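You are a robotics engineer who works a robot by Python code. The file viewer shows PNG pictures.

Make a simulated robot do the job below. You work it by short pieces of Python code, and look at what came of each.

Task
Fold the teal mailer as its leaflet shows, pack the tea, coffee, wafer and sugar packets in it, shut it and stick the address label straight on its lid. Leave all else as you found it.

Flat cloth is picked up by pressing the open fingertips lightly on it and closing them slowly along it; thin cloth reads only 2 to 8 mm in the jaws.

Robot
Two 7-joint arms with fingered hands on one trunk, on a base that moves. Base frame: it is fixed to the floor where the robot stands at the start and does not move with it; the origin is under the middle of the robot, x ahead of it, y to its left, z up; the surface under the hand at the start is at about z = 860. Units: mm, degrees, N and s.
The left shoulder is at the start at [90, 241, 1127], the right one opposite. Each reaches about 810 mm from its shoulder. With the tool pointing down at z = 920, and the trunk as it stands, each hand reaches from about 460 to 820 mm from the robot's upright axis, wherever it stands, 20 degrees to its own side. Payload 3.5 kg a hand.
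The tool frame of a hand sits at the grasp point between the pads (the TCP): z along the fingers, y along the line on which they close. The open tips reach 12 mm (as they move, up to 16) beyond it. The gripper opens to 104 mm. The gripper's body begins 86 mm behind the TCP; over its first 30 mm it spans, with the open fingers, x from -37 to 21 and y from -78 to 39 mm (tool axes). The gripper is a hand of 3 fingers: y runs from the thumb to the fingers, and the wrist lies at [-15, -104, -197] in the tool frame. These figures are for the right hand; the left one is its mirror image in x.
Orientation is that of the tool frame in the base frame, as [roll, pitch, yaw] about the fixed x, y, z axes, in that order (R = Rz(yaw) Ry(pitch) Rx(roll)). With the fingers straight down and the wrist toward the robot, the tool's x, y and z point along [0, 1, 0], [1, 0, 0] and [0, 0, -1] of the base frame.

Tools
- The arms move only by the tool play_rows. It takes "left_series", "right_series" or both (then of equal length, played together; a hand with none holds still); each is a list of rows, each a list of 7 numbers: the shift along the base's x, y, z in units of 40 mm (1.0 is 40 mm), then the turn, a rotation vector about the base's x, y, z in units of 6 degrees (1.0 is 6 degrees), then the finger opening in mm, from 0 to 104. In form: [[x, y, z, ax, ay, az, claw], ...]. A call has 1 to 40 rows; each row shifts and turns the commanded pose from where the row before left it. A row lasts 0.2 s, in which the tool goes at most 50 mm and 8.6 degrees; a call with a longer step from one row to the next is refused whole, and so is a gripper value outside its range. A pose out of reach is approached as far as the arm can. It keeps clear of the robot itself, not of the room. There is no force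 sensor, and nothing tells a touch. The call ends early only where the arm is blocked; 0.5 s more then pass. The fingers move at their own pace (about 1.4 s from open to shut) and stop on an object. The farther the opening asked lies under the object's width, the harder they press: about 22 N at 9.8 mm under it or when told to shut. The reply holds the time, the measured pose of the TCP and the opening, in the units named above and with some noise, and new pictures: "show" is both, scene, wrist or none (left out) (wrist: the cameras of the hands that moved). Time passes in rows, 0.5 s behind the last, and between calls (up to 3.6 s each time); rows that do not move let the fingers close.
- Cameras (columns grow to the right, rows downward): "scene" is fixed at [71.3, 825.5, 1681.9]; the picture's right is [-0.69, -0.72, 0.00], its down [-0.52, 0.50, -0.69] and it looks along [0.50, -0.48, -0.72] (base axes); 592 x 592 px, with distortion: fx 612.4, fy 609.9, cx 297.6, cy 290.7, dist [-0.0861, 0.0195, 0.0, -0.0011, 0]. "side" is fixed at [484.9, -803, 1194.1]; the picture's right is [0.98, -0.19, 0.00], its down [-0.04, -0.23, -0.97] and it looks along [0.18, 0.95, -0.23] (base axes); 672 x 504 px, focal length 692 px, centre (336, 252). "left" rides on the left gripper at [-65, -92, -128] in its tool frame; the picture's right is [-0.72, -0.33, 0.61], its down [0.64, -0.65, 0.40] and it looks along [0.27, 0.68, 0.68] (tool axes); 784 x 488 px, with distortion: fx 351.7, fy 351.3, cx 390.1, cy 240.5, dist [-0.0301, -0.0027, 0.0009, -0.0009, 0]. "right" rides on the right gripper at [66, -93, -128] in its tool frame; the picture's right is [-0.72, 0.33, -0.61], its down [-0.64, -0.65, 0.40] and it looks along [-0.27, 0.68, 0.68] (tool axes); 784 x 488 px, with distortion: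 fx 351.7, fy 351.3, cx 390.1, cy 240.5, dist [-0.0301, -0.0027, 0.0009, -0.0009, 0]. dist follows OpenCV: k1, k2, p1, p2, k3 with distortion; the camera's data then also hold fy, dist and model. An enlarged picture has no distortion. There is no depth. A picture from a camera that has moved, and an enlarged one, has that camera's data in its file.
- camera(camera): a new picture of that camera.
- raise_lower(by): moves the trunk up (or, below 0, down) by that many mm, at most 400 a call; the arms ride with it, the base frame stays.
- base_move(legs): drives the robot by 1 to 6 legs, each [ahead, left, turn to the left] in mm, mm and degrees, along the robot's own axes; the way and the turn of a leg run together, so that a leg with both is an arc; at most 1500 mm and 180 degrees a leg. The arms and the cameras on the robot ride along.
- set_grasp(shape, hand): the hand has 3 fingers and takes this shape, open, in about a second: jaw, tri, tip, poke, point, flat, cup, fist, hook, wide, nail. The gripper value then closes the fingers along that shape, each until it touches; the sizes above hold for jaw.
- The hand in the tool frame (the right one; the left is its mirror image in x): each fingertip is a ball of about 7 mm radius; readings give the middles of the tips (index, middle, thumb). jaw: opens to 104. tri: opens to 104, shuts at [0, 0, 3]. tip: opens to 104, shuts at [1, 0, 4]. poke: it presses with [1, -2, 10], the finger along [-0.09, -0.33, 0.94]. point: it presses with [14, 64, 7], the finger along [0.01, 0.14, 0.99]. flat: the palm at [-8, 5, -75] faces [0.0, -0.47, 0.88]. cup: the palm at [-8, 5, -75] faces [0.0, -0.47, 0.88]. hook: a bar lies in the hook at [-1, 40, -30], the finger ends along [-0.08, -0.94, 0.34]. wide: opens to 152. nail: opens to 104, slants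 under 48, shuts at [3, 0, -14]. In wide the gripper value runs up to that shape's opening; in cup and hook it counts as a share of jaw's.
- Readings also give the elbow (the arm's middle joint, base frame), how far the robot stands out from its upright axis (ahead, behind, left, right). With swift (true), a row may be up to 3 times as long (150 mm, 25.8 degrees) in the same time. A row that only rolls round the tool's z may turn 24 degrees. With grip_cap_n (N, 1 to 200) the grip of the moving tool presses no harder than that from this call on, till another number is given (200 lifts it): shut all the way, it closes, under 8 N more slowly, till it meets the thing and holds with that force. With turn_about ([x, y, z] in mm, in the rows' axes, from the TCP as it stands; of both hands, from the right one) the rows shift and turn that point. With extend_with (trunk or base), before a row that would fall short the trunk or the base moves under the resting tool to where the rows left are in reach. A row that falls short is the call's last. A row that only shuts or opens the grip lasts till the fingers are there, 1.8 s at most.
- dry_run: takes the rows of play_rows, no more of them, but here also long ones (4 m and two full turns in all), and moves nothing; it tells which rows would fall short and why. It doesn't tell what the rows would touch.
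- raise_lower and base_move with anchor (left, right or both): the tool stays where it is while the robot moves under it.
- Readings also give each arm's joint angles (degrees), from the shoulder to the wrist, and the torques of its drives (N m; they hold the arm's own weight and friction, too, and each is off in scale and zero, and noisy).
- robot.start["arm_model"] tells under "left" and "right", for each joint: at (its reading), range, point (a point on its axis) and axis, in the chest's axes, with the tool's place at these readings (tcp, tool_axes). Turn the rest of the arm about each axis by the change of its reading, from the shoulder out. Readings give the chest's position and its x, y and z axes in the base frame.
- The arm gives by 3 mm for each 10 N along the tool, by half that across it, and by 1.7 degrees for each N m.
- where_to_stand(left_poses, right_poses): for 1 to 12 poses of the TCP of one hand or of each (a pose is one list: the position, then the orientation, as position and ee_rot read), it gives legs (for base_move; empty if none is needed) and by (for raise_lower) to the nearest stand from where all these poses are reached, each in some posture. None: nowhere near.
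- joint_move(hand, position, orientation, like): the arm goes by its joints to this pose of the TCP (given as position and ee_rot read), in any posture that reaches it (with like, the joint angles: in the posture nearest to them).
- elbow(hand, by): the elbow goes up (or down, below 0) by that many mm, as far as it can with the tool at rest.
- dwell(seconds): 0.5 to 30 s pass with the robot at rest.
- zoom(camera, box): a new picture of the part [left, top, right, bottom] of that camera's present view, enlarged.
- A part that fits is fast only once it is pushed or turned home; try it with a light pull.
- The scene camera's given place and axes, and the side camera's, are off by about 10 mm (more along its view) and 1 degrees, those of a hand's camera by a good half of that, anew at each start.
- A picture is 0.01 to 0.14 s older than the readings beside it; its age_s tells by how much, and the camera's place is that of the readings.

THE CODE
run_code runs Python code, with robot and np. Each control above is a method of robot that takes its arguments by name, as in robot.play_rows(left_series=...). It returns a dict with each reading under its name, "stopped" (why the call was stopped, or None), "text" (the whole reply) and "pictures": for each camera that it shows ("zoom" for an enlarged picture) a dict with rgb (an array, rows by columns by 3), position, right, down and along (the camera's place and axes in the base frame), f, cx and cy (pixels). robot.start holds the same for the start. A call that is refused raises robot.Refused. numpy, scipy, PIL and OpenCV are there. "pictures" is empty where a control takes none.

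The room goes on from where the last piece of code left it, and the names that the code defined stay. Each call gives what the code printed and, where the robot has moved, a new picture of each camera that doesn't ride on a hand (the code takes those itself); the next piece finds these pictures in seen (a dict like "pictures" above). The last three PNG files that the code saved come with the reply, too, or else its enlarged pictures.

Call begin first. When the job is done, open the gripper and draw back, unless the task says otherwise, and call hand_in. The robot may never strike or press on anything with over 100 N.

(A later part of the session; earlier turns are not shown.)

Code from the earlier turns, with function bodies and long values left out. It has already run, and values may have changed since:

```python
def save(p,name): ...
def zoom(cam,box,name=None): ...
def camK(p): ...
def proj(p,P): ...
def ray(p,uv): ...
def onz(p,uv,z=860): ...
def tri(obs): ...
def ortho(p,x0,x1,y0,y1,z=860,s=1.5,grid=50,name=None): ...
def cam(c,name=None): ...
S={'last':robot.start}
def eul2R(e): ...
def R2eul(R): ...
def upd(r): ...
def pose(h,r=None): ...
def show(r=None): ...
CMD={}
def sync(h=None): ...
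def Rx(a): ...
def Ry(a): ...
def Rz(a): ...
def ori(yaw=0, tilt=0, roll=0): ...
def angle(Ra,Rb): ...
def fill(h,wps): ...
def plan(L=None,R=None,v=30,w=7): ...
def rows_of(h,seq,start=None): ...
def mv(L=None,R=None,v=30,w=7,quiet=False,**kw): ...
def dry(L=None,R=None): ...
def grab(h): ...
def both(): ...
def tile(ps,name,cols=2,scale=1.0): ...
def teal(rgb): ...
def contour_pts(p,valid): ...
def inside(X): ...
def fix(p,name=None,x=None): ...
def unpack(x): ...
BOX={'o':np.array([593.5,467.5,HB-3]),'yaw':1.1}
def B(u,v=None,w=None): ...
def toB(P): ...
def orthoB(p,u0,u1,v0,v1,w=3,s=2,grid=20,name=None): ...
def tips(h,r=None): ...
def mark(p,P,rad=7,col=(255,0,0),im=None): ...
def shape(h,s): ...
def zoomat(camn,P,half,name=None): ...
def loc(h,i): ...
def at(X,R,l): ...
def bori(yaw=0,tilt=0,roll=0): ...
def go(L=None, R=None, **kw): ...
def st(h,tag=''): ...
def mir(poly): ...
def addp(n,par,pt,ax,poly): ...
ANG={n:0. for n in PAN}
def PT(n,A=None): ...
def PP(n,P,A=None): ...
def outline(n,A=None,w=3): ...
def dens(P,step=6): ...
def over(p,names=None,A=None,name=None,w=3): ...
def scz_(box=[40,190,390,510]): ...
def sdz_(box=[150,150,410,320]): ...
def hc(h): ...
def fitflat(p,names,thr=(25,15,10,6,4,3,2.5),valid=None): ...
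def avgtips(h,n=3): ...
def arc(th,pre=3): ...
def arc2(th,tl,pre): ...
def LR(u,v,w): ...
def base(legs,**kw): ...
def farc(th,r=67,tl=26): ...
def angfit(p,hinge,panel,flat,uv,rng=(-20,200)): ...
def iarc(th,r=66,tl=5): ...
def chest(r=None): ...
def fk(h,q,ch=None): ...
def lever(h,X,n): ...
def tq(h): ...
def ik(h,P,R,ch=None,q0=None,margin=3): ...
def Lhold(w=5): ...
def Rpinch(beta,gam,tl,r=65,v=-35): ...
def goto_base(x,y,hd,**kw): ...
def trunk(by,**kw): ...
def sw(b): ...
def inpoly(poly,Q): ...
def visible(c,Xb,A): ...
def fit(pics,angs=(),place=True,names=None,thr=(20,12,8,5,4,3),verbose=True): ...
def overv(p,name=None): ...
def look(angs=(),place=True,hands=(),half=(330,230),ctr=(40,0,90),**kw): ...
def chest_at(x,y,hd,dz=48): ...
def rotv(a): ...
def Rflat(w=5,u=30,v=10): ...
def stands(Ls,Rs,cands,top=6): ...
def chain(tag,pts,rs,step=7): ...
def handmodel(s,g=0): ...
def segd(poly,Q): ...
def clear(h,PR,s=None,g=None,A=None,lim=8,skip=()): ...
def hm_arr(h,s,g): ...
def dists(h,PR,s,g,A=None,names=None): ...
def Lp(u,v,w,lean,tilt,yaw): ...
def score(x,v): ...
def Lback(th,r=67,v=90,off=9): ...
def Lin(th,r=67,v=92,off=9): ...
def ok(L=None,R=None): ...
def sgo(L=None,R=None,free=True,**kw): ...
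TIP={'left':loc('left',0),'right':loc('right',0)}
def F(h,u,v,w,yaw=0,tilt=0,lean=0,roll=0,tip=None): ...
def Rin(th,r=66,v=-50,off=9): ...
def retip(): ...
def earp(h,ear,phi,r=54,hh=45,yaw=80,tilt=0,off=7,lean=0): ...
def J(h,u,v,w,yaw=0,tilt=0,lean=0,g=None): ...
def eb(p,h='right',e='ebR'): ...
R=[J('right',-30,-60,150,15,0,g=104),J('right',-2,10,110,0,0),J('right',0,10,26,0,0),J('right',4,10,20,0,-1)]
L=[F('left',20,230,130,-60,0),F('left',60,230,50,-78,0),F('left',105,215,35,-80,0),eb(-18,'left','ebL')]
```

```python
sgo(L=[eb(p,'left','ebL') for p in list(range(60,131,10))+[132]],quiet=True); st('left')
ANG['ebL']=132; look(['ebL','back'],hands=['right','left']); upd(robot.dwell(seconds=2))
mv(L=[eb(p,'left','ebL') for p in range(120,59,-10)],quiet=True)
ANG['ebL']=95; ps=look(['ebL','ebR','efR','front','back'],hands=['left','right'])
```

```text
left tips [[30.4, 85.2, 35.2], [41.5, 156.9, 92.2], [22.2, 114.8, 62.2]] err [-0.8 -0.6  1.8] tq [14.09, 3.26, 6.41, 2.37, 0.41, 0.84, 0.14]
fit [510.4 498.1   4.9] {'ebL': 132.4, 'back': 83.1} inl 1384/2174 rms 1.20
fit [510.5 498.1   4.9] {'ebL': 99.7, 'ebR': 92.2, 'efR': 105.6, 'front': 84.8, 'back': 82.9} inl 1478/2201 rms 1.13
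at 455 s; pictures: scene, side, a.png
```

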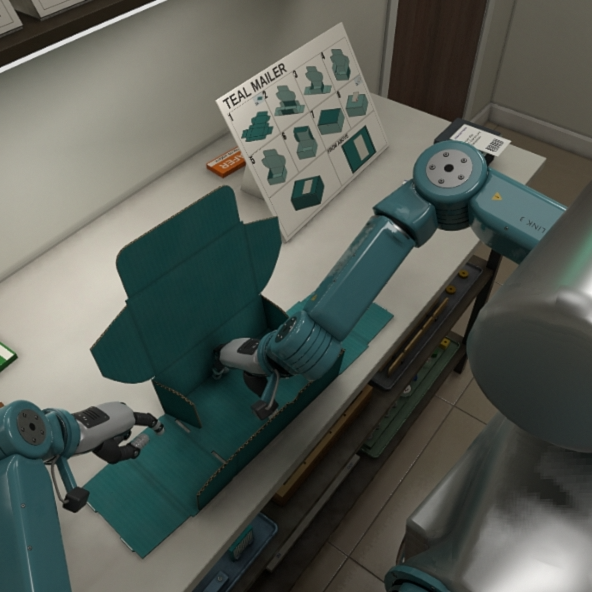

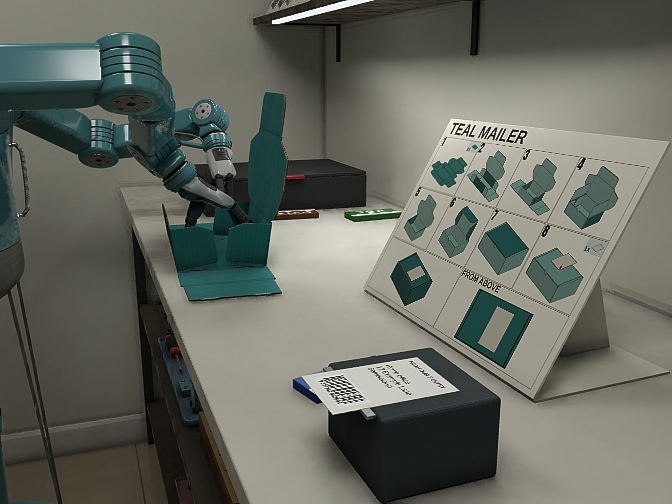

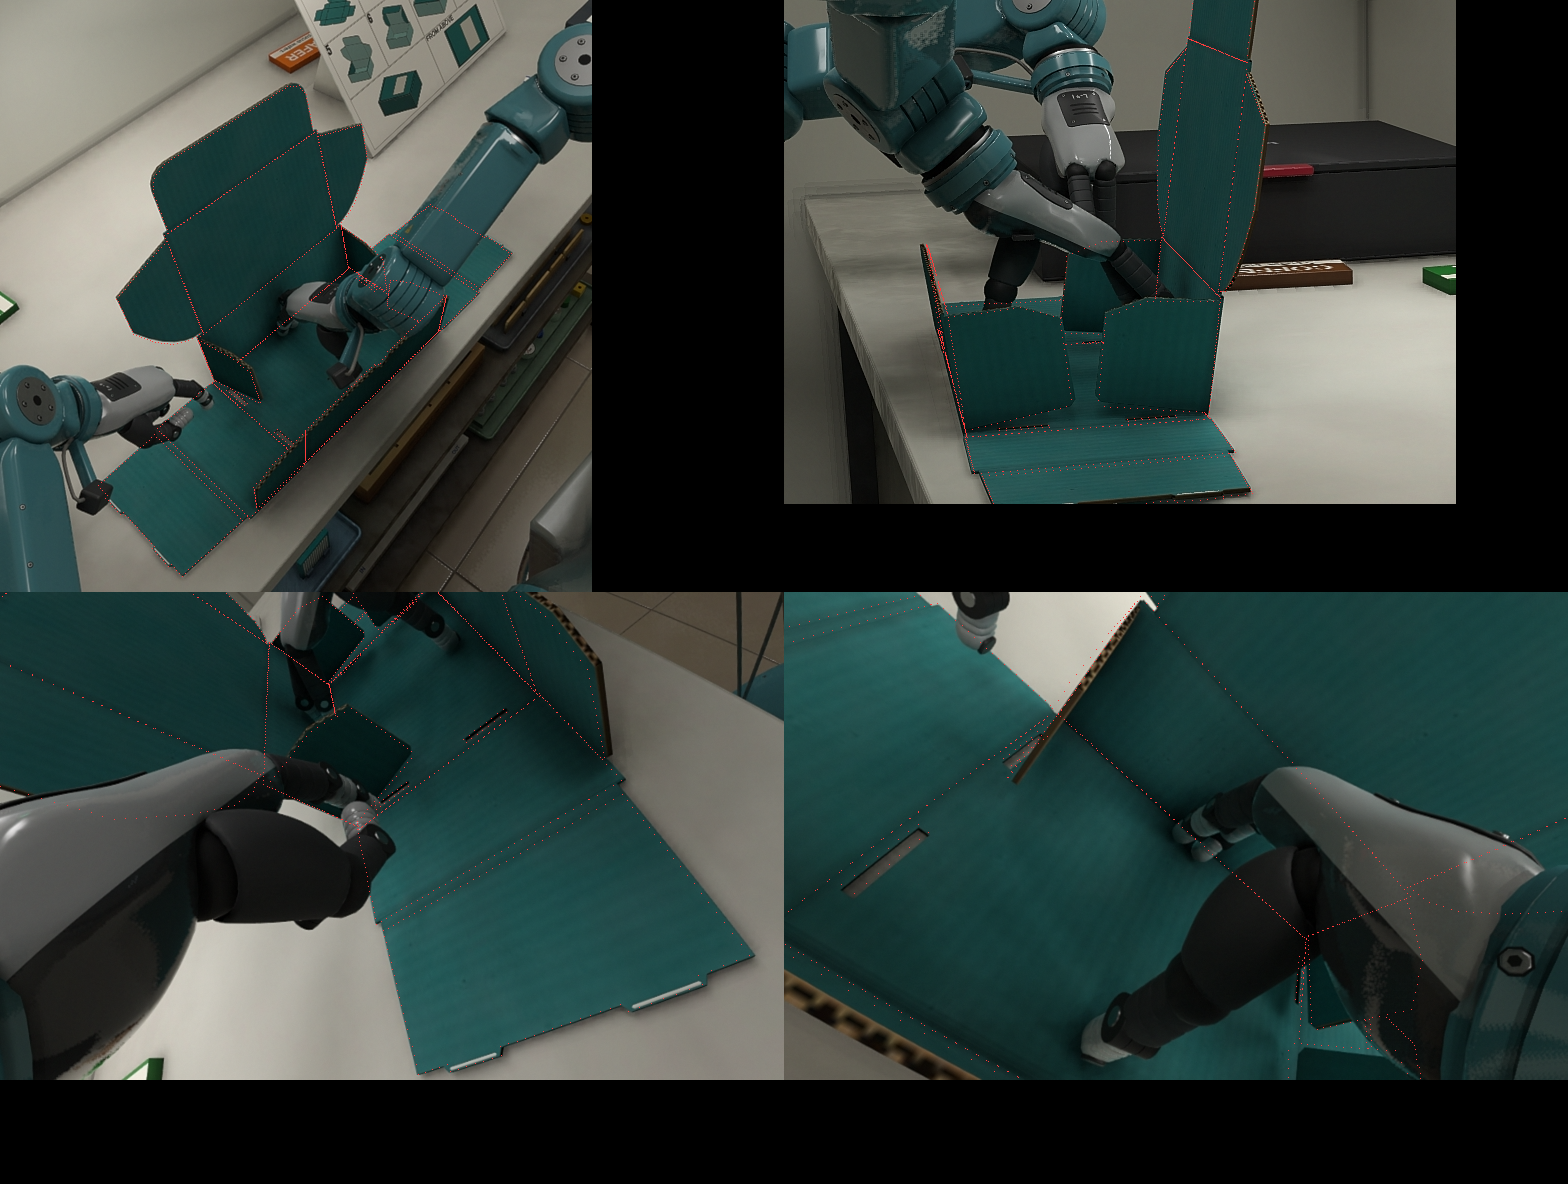

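```python
ANG['efR']=96
def ef(p): return earp('left','efL',p,yaw=72,hh=np.interp(p,[0,60,100,140],[26,34,30,24]),r=55)
L=[F('left',30,225,45,-78,0),F('left',-50,228,45,-72,0),F('left',-108,212,35,-72,0),ef(-18)]
for e in L: print('L',clear('left',e,lim=10))
for p in (0,50,90,135): print(p,clear('left',ef(p),A={'efL':p},lim=4))
sgo(L=L,v=20,quiet=True); retip()
sgo(L=[ef(p) for p in range(-10,51,10)],quiet=True); st('left')
ANG['efL']=55; ps=look(['efL','front'],hands=['left','right'])
```

```text
L 
L 
L 
L mid-efL:5
0 idx-efL:-4 Itip-efL:-1
50 Itip-efL:-4 idx-efL:-2
90 Itip-efL:-5 idx-efL:-1
135 Itip-efL:-2 idx-efL:0
 left tips [[-43.1, 158.5, 37.7], [-43.2, 230.4, 95.6], [-56.3, 186.1, 65.6]] err [-1.1  0.6  1.2] tq [10.12, 6.5, 7.18, 1.99, 0.41, 1.08, 0.25]
fit [512.9 498.6   4.1] {'efL': 48.5, 'front': 90.3} inl 1410/2111 rms 1.10
at 466 s; pictures: scene, side, a.png
```

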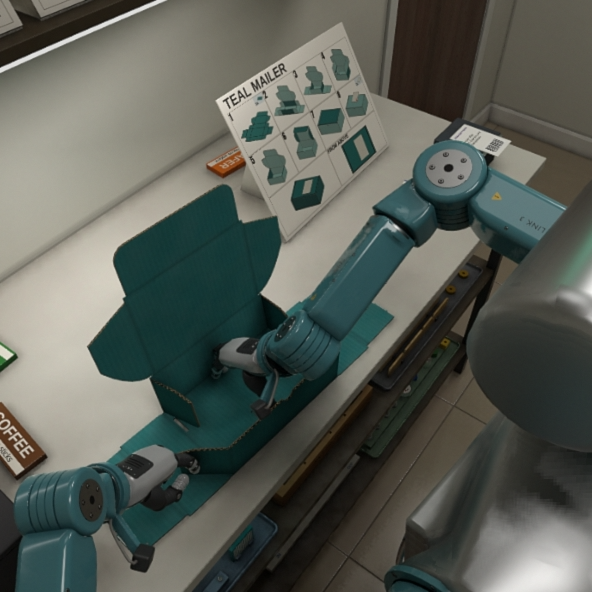

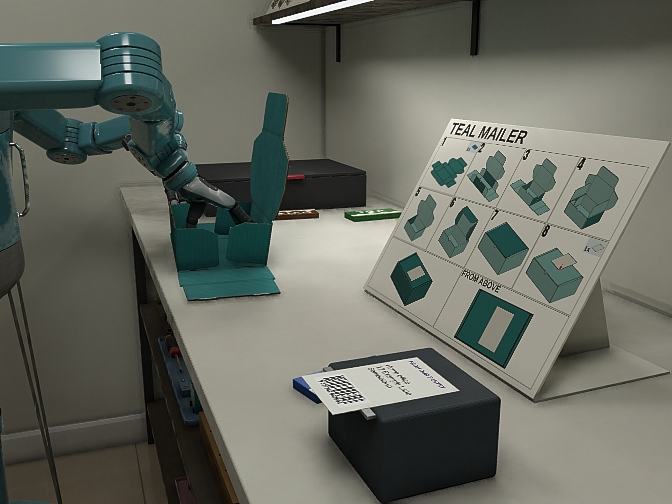

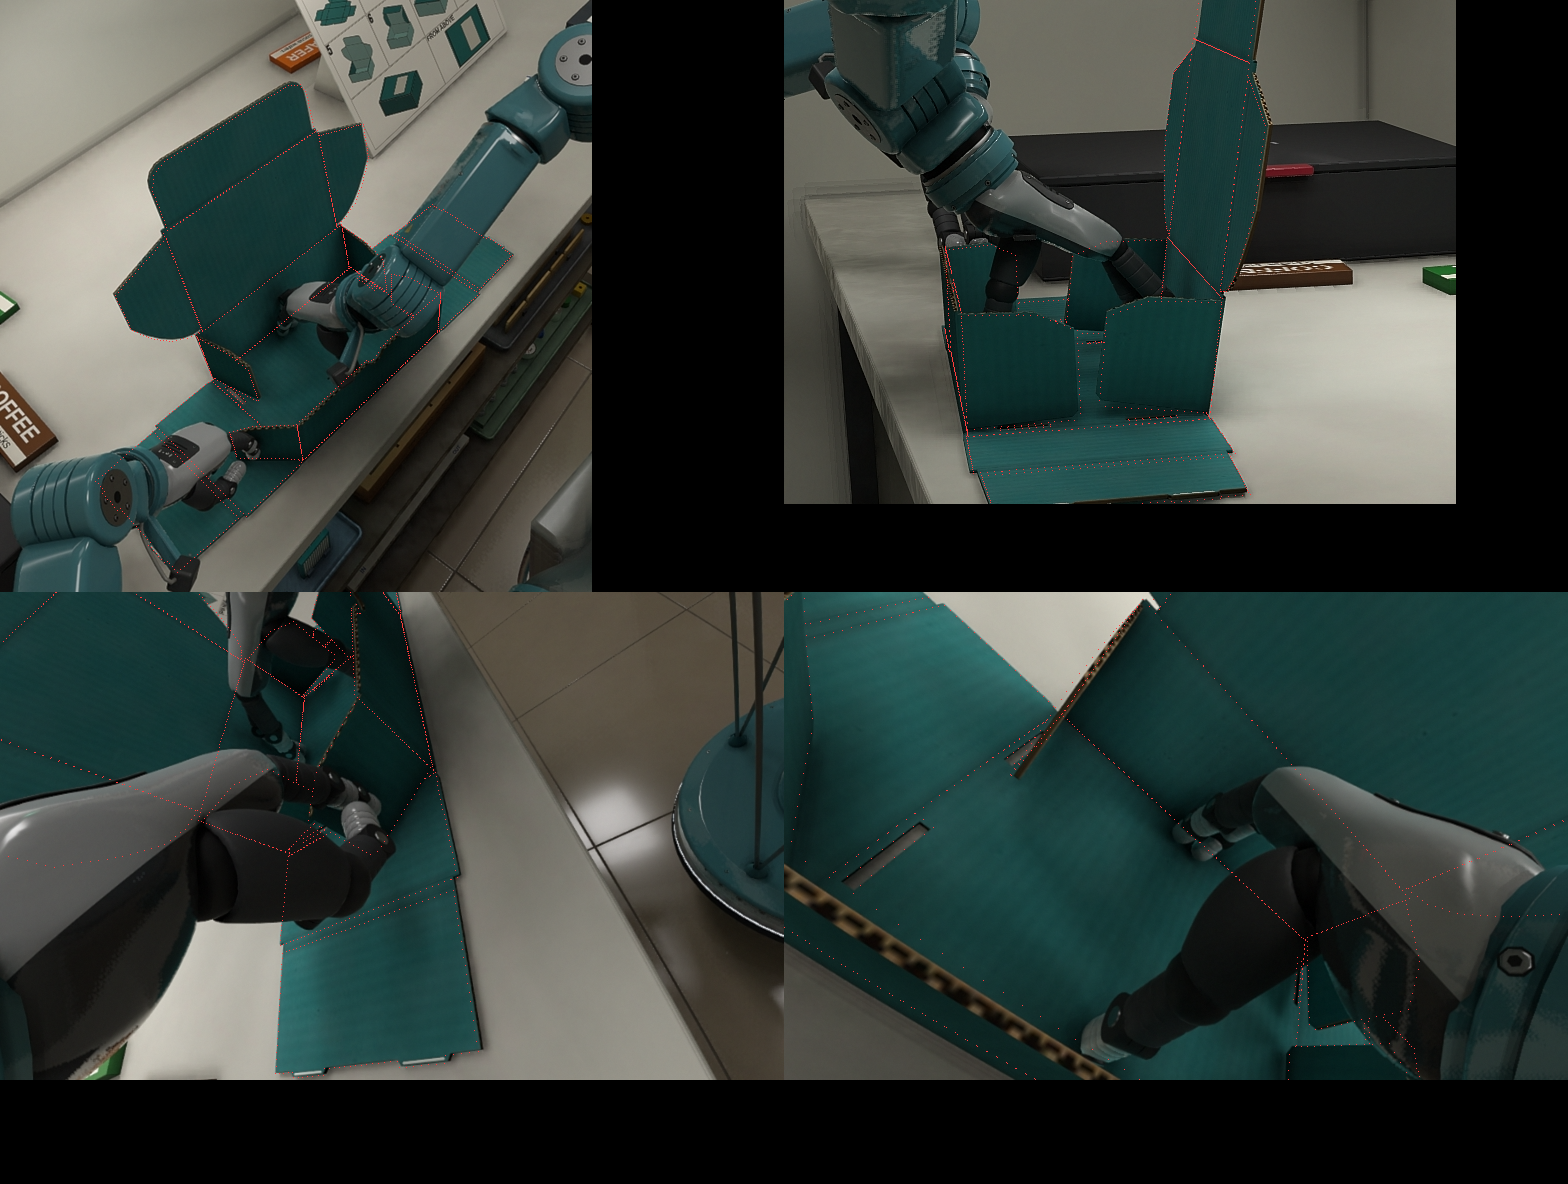

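```python
ANG['front']=87
sgo(L=[ef(p) for p in list(range(60,131,10))+[135]],quiet=True); st('left')
ANG['efL']=135; look(['efL','front'],hands=['right','left']); upd(robot.dwell(seconds=2))
mv(L=[ef(p) for p in range(125,59,-10)],quiet=True)
ANG['efL']=95; ps=look(['efL','ebL','front','back'],hands=['left','right'])
```

```text
left tips [[-32.1, 82.3, 28.2], [-32.3, 155.8, 84.8], [-45.2, 111.1, 55.2]] err [ 0.3  0.1 -0.7] tq [11.8, 3.97, 6.02, 2.33, 0.51, 0.65, 0.14]
fit [512.8 499.6   4. ] {'efL': 135.9, 'front': 89.2} inl 1225/2149 rms 1.27
fit [512.  499.7   4.1] {'efL': 104.0, 'ebL': 100.7, 'front': 86.3, 'back': 82.2} inl 1418/2148 rms 1.11
at 483 s; pictures: scene, side, a.png
```

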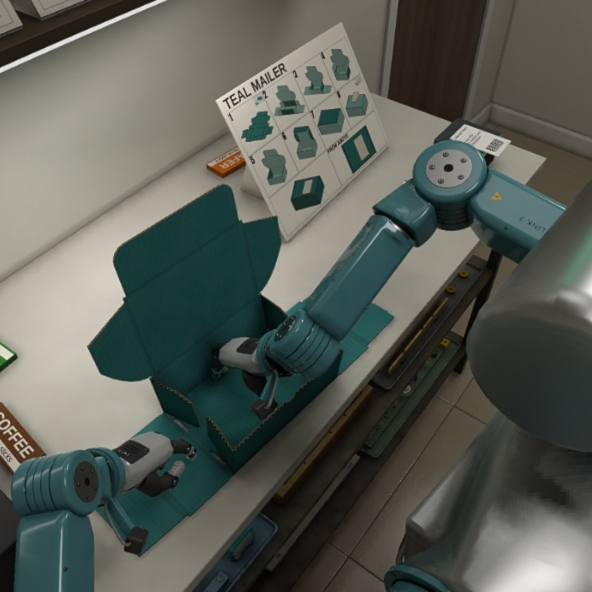

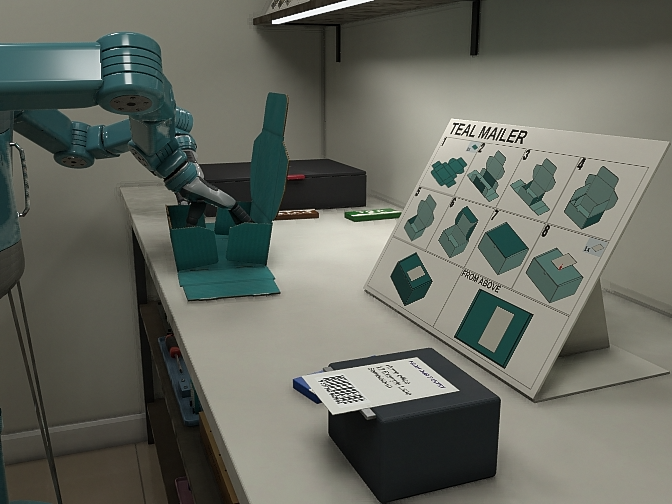

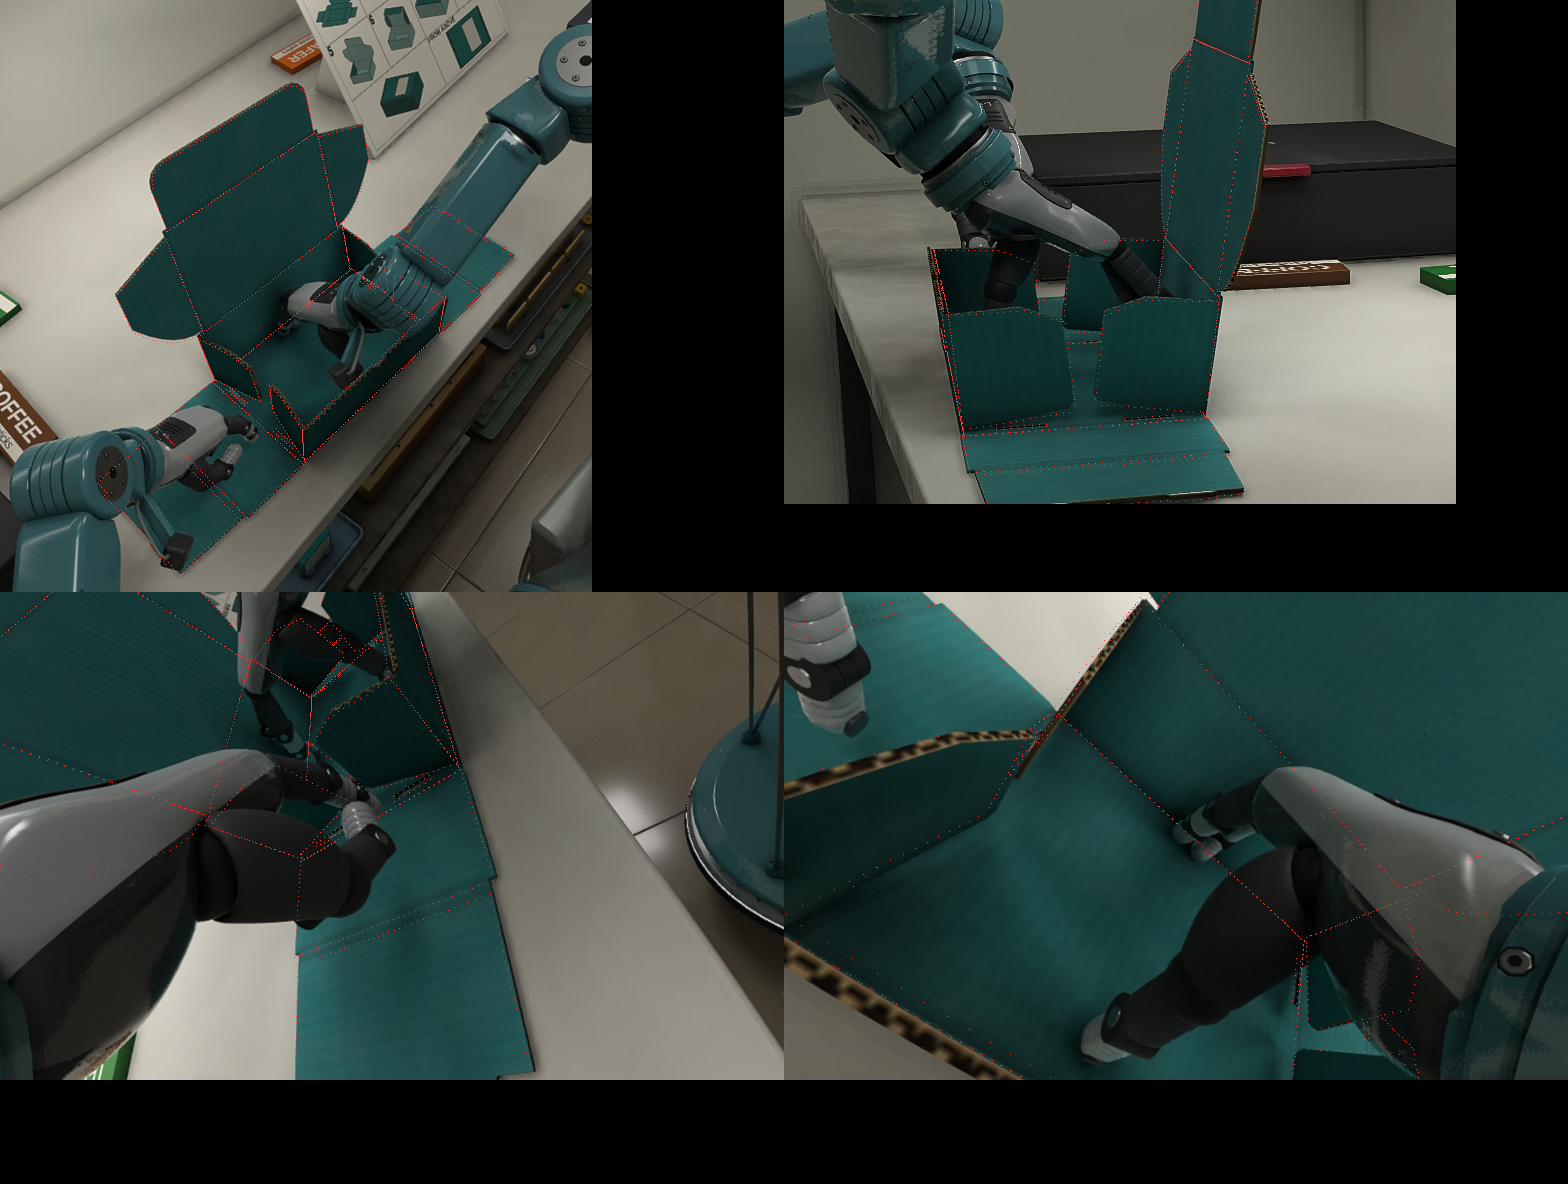

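```python
L=[F('left',-20,200,45,-75,0),F('left',0,215,22,-75,0)]
sgo(L=L,quiet=True); sgo(L=[F('left',0,215,0,-75,0)],v=6,quiet=True); st('left')
mv(R=[J('right',2,10,30,0,0),J('right',0,30,50,-3,0,g=46),J('right',0,30,50,-3,0),J('right',0,70,50,-3,0)],v=10,quiet=True); st('right')
print(clear('right',J('right',0,112,50,-3,0),g=46,A={'efL':82,'ebL':82}))
sgo(R=[J('right',0,112,50,-3,0)],v=6,quiet=True); st('right')
ANG['efL']=83; ANG['ebL']=83; look(['efL','ebL'],hands=['left'])
mv(R=[J('right',0,50,50,-3,0)],v=10,quiet=True); upd(robot.dwell(seconds=2))
ANG['efL']=92; ANG['ebL']=92; ps=look(['efL','ebL','front','back'],hands=['left','right'])
```

```text
left tips [[1.8, 214.6, 6.2], [5.5, 289.5, 62.4], [-9.9, 245.6, 32.7]] err [1.4 1.6 5.4] tq [7.44, 6.16, 3.8, 1.21, -0.35, 0.28, 0.04]
 right tips [[31.4, 75.7, 47.3], [30.5, 57.9, 47.5], [-30.2, 72.0, 48.5]] err [0.9 0.7 1.5] tq [10.23, 0.84, 3.94, -0.35, -0.48, 0.01, 0.01]
idx-ebL:-4 thumb-efL:-3 Itip-ebL:-2 Ttip-efL:0
 right tips [[28.6, 116.5, 46.0], [27.8, 98.7, 46.3], [-32.9, 112.3, 47.8]] err [-1.7 -0.9  0.5] tq [10.61, -1.43, 4.24, 0.35, -0.63, 0.21, 0.09]
fit [512.3 496.6   4.1] {'efL': 74.7, 'ebL': 71.9} inl 1140/1793 rms 1.18
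fit [512.5 497.5   4. ] {'efL': 94.4, 'ebL': 93.4, 'front': 85.7, 'back': 83.7} inl 1492/2147 rms 1.13
at 498 s; pictures: scene, side, a.png
```

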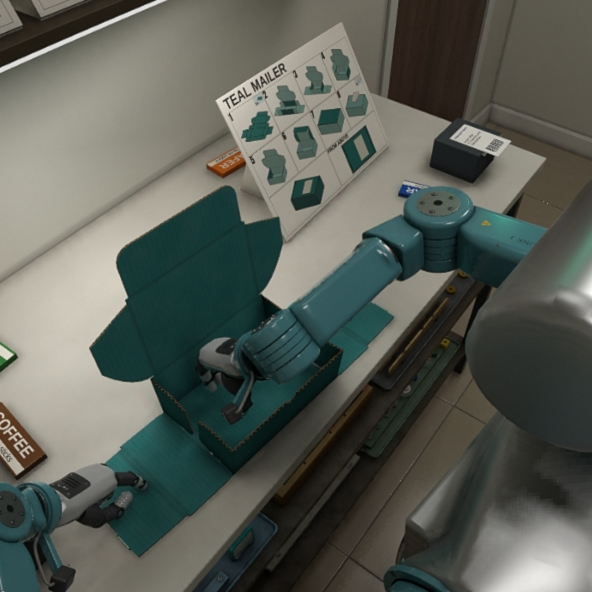

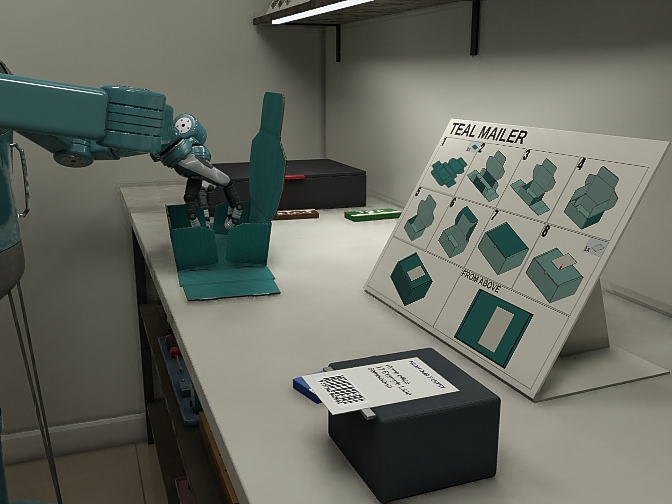

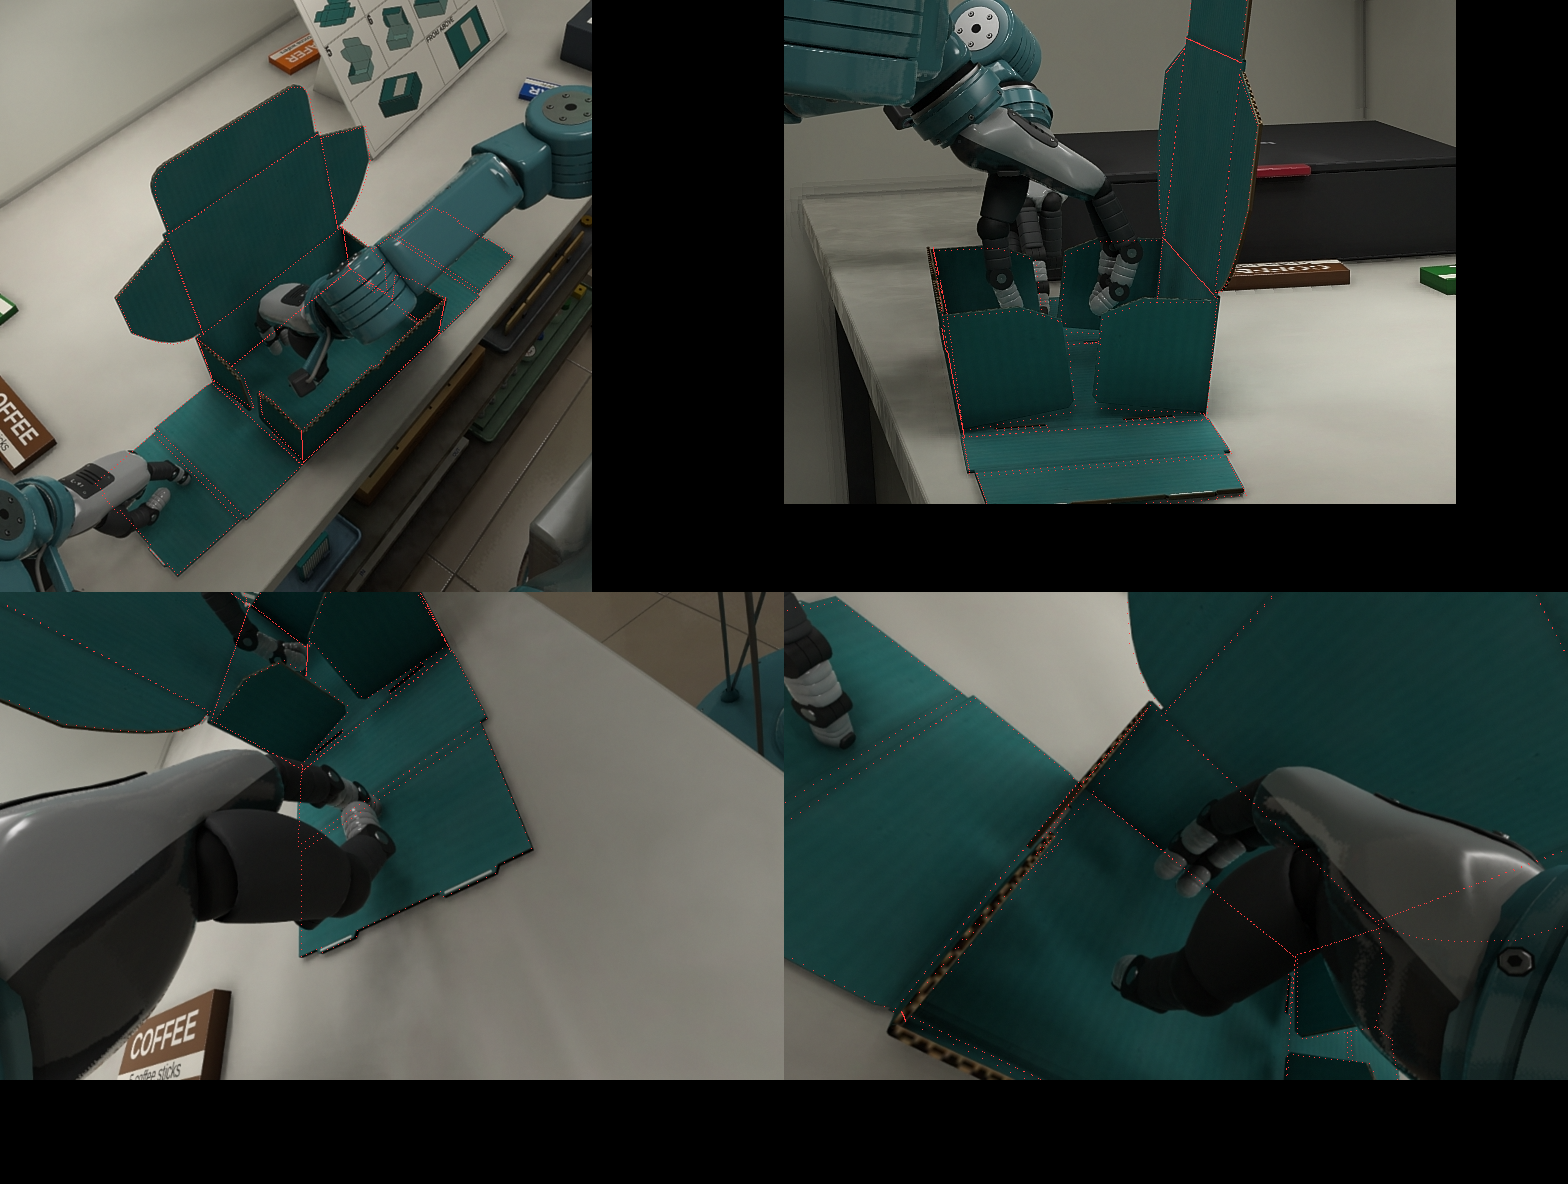

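```python
def pin(v,tl=3,dz=0,r=64,gam=None,du=0):
    g=np.radians(ANG['front'] if gam is None else gam); R_=bori(0,tl)
    return (at(B(-76.5-r*np.cos(g)+du,v,1.5+r*np.sin(g)+dz),R_,[0,-1,3]),R_)
ANG['front']=84
P,R_=pin(36)
R=[J('right',0,40,105,0,0),(P+[0,0,42],R_,50)]
L=[F('left',0,220,40,-75,0),F('left',-60,260,130,-60,0)]
sgo(L=L,R=R,free=False,quiet=True); shape('left','flat')
sgo(R=[(P,R_)],v=10,quiet=True); mv(R=[(None,None,0)],grip_cap_n=22); print(S['last']['right_fingertips'])
mv(R=[pin(36,dz=4,gam=87)],v=4,quiet=True)
oA=BOX['o'].copy(); yA=BOX['yaw']; path=[]
for s in np.linspace(0.125,1,8):
    BOX['o']=oA+np.array([18,-75,0])*s; BOX['yaw']=yA+2*s; path.append(pin(36,dz=4,gam=87))
sgo(R=path+[pin(36,dz=0,gam=87)],free=False,v=10); ANG['front']=87
ps=look(['front','back'],hands=['left','right'])
```

```text
right [429.5 530.4 929.9] err [1.7 2.7 0.7] aerr 0.2 gap 0.0 q [92.0, 6.6, -96.1, 116.8, 43.0, -99.4, 106.4]
[[6.3, 3.2, 4.1], [-10.4, 3.9, 2.5], [-0.4, -8.6, 2.2]]
right [448.6 452.5 930.3] err [0.4 2.4 0.8] aerr 0.4 gap 0.0 q [92.8, 23.4, -97.0, 126.7, 40.9, -93.3, 100.4]
fit [525.  437.1  13.5] {'front': 92.5, 'back': 81.6} inl 1284/2486 rms 1.48
at 509 s; pictures: scene, side, a.png
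```

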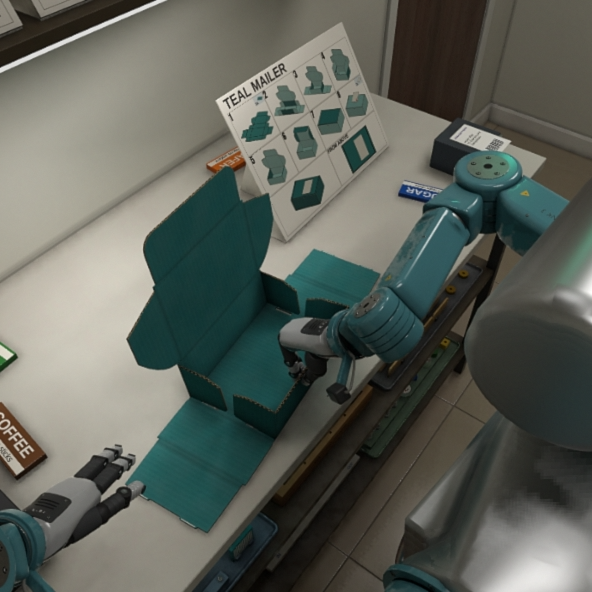

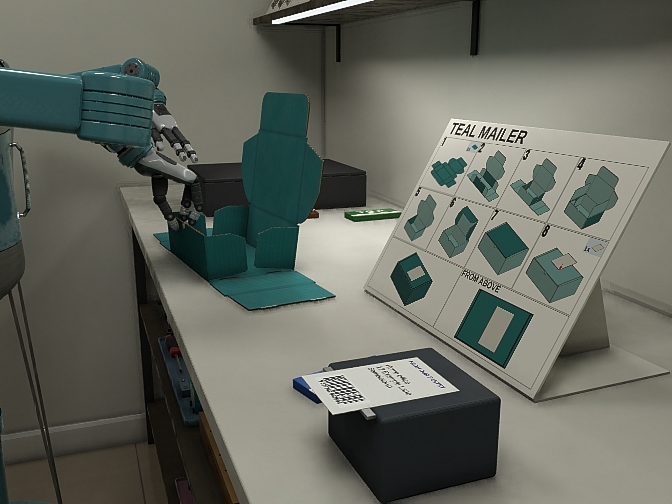

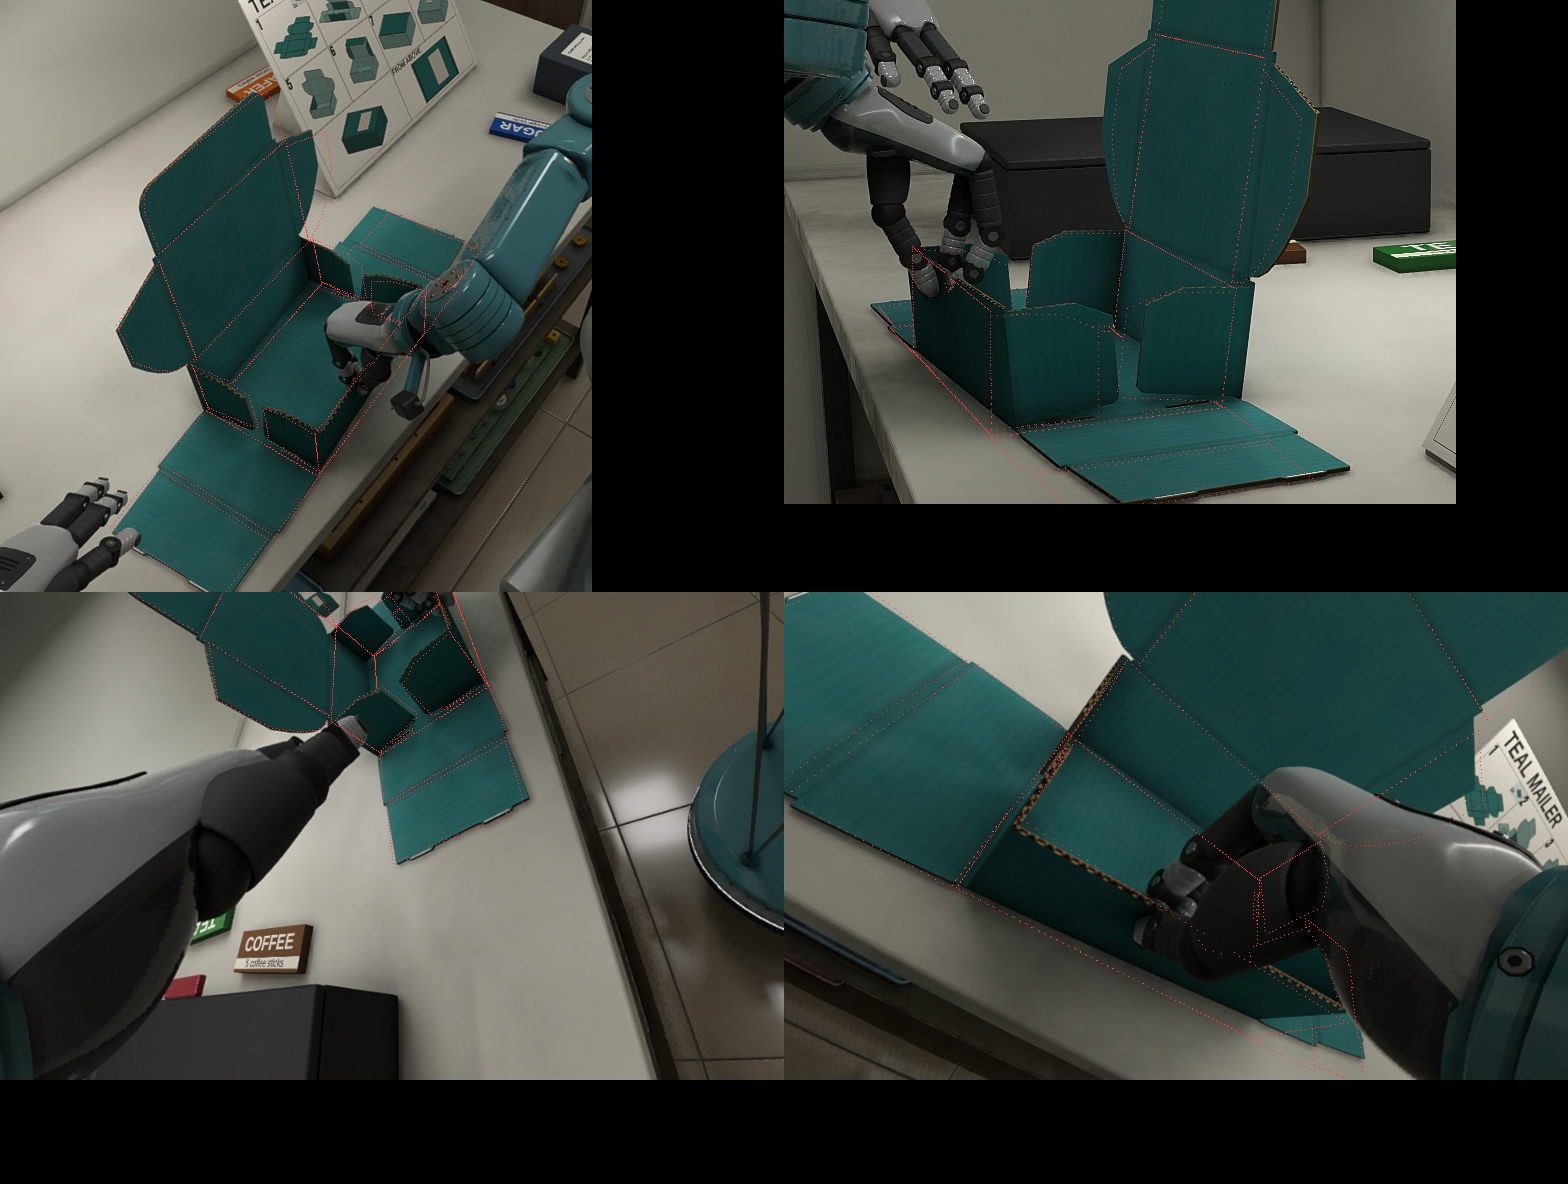

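```python
BOX['o'][:2]=[532,440]; BOX['yaw']=16.5; ANG['front']=87
fit(ps,['front','back']); fit(ps,['front','back','efR','ebR','efL','ebL','lid'],thr=(6,4,3)); tile([overv(p) for p in ps],'a.png'); st('right'); print(S['last']['left_fingertips'])
```

```text
fit [535.4 439.5  16.9] {'front': 88.4, 'back': 83.7} inl 1926/2553 rms 1.32
fit [535.3 439.4  16.9] {'front': 88.7, 'back': 83.1, 'efR': 94.0, 'ebR': 94.2, 'efL': 95.3, 'ebL': 93.3, 'lid': -0.7} inl 1907/2543 rms 1.27
 right tips [[-76.5, 44.1, 64.9], [-75.9, 26.9, 66.8], [-87.0, 39.0, 65.9]] err [0.4 2.4 0.8] tq [9.28, -0.72, 4.02, 0.87, -0.47, 0.01, 0.1]
[[-12.1, 95.9, -23.6], [10.8, 105.8, -19.1], [-41.1, 55.8, -45.7]]
at 509 s; pictures: a.png
```

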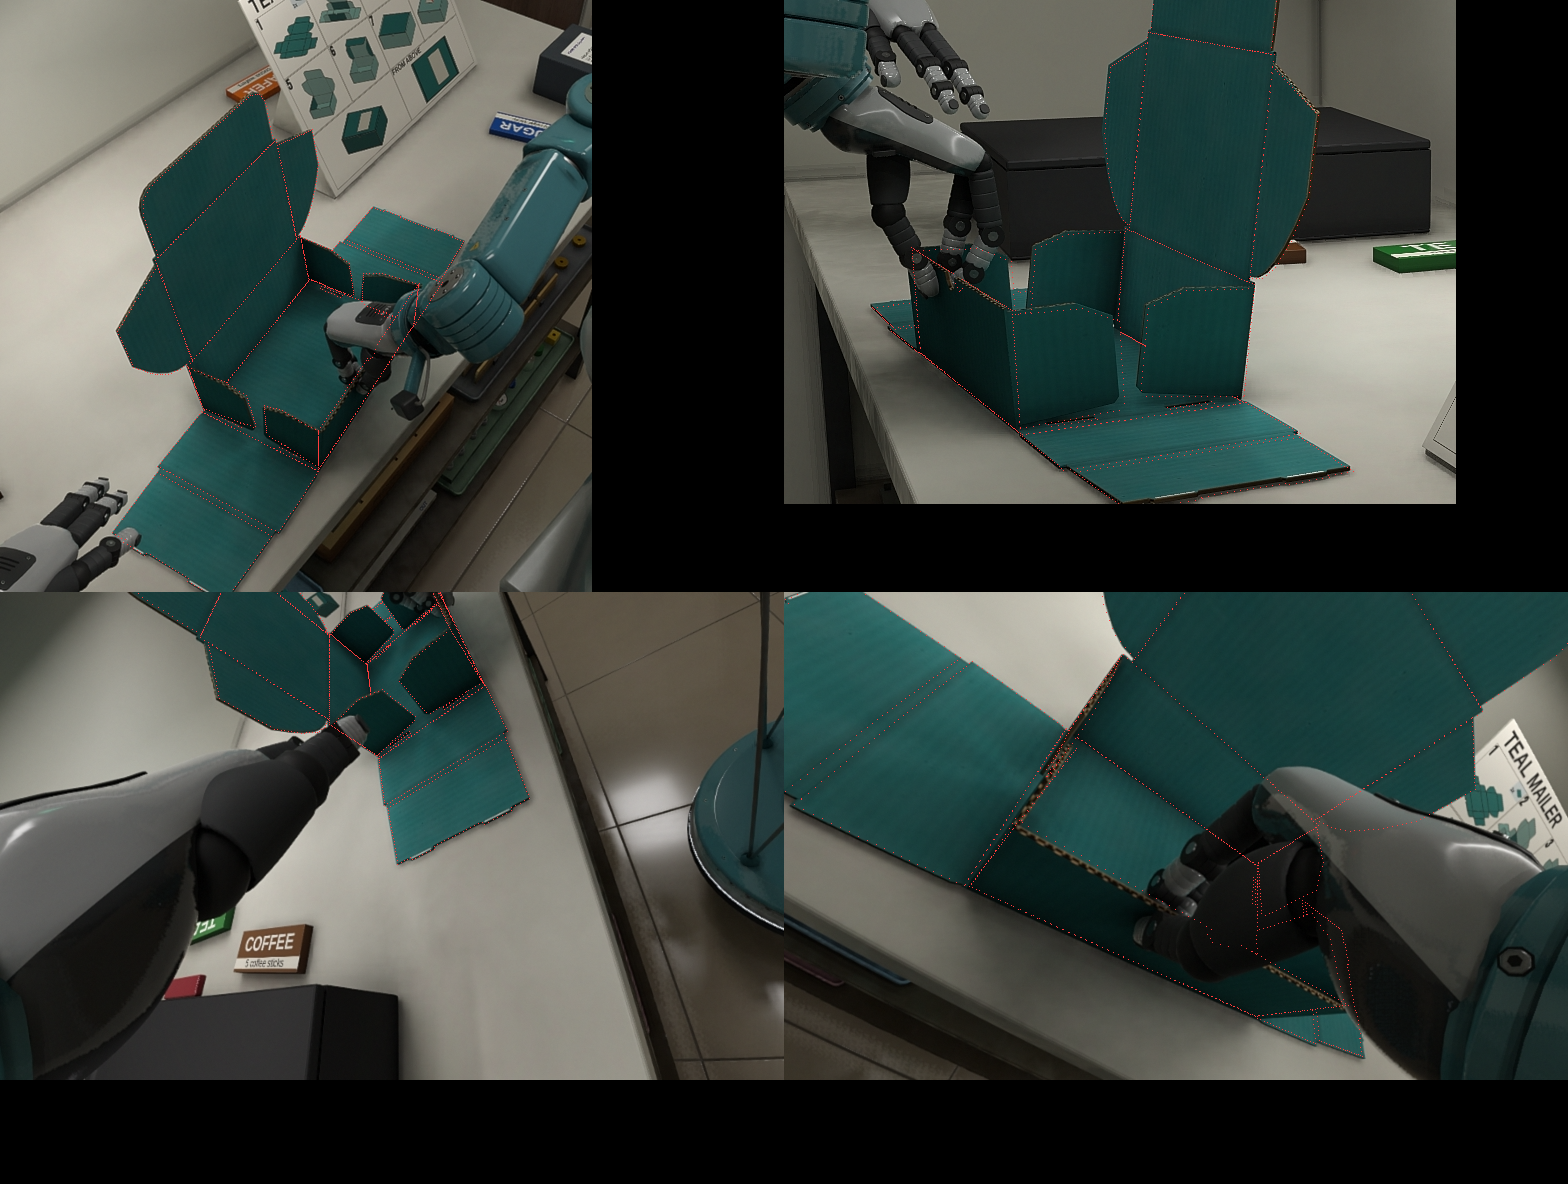

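```python
TIP['left']=loc('left',1)
def FLp(h,u,v,w,tilt=15,yaw=85): return F(h,u,v,w,yaw*(-1 if h=='left' else 1),tilt)
L=[FLp('left',-32,300,70),FLp('left',-32,300,14)]
for e in L: print(clear('left',e,lim=25))
sgo(L=L,v=20); st('left')
G0=toB(CMD['right']['p']+CMD['right']['R']@[0,-1,3]); print(G0)
def lift(beta,G0,h='right',tl0=3):
    b=np.radians(beta); d=G0-[76.5,G0[1],0]
    X=np.array([76.5+d[0]*np.cos(b)+d[2]*np.sin(b),G0[1],-d[0]*np.sin(b)+d[2]*np.cos(b)]); R_=bori(0,tl0-beta*0.6)
    return (at(B(X),R_,[0,-1,3]),R_)
sgo(R=[lift(b,G0) for b in (3,7,11,15,19)],free=False,v=10)
tile([zoomat('side',B(0,100,60),200),hc('left')],'a.png')
```

```text
Mtip-table:2 Itip-table:3 idx-table:6 mid-table:6 Mtip-inL:12 Ttip-table:17 thumb-table:18 Itip-inL:21 mid-inL:21
left [371.8 802.7 830.6] err [ 0.6 -0.7  1.4] aerr 0.4 gap 95.9 q [14.8, 84.0, -38.1, 107.7, 135.4, -39.4, -88.5]
 left tips [[-55.4, 307.6, 16.6], [-31.7, 298.8, 14.7], [-88.1, 349.3, 28.0]] err [ 0.6 -0.7  1.4] tq [6.1, 10.54, 6.81, 0.77, 0.58, 0.16, 0.18]
[-81.1  35.7  65.4]
right [477.4 460.4 978.6] err [0.1 1.3 1.6] aerr 0.0 gap 0.0 q [100.6, 24.5, -90.0, 113.3, 64.3, -82.4, 75.8]
at 514 s; pictures: scene, side, a.png
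```

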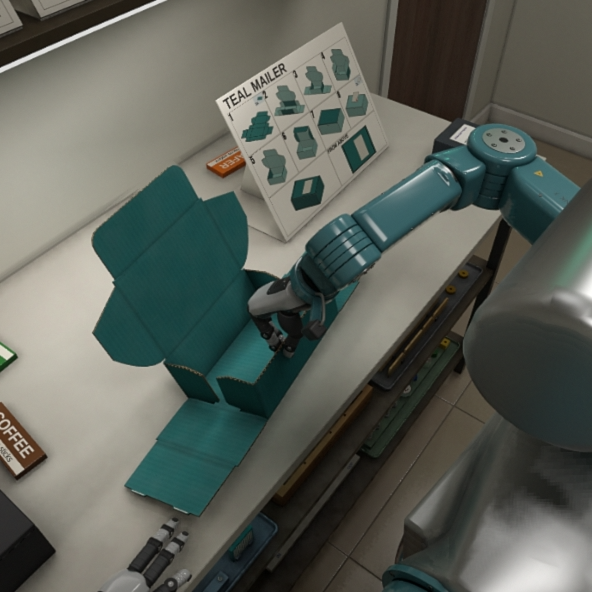

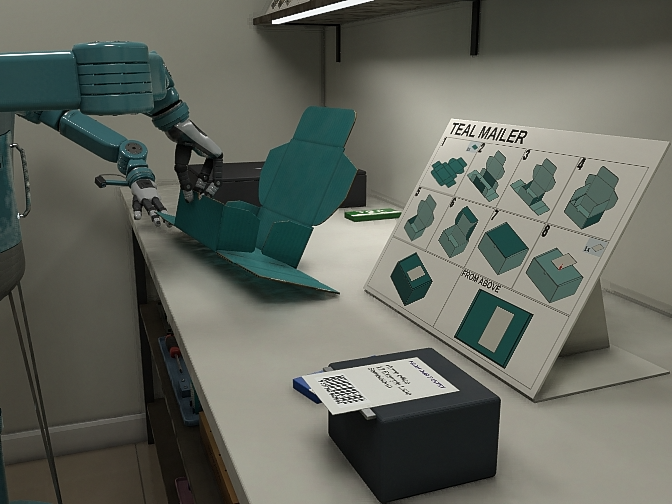

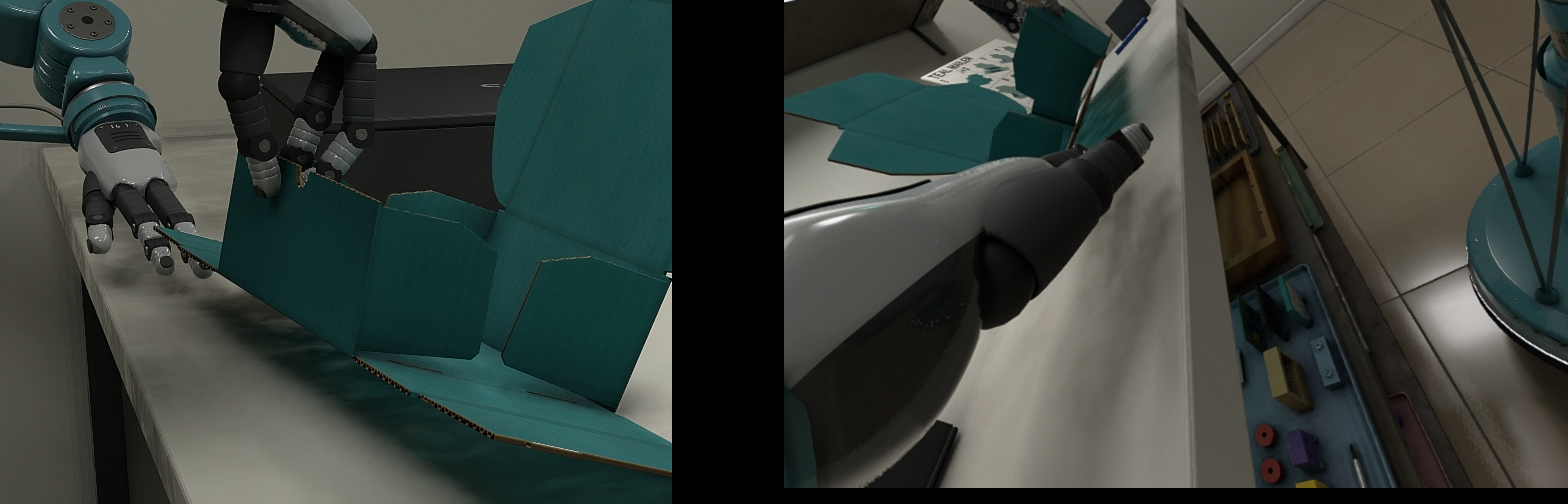

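```python
mv(L=[FLp('left',-35,290,11),FLp('left',-35,252,11)],v=10,quiet=True); st('left')
ims=[zoomat('scene',B(0,200,40),150)]
mv(L=[FLp('left',-35,250,14),FLp('left',-35,245,20),FLp('left',-35,240,26),FLp('left',-35,237,30)],R=[lift(b,G0) for b in (14,9,4,-0.7)],v=10,quiet=True); st('left'); st('right')
ANG['sideL']=17; ANG['topL']=3; ANG['inL']=3
ps=look(['sideL','inL','front','back'],hands=['left','right'])
```

```text
left tips [[-57.2, 258.4, 13.3], [-33.5, 249.7, 11.5], [-90.0, 300.0, 24.6]] err [ 2.  -1.5  1.1] tq [6.28, 9.79, 6.78, 1.33, 0.62, 0.42, 0.11]
 left tips [[-58.3, 245.4, 32.7], [-34.6, 236.7, 30.9], [-91.0, 287.1, 44.0]] err [0.5 0.2 1.5] tq [7.55, 8.35, 7.06, 1.22, 0.68, 0.5, 0.17]
 right tips [[-77.9, 44.5, 64.4], [-75.9, 26.2, 65.8], [-88.3, 37.7, 65.0]] err [0.6 2.8 1.8] tq [8.4, 0.27, 3.15, 1.1, 0.02, -0.04, 0.0]
fit [535.8 441.6  18.6] {'sideL': 18.2, 'inL': 7.3, 'front': 87.8, 'back': 84.2} inl 1699/2387 rms 1.07
at 518 s; pictures: scene, side, a.png
```

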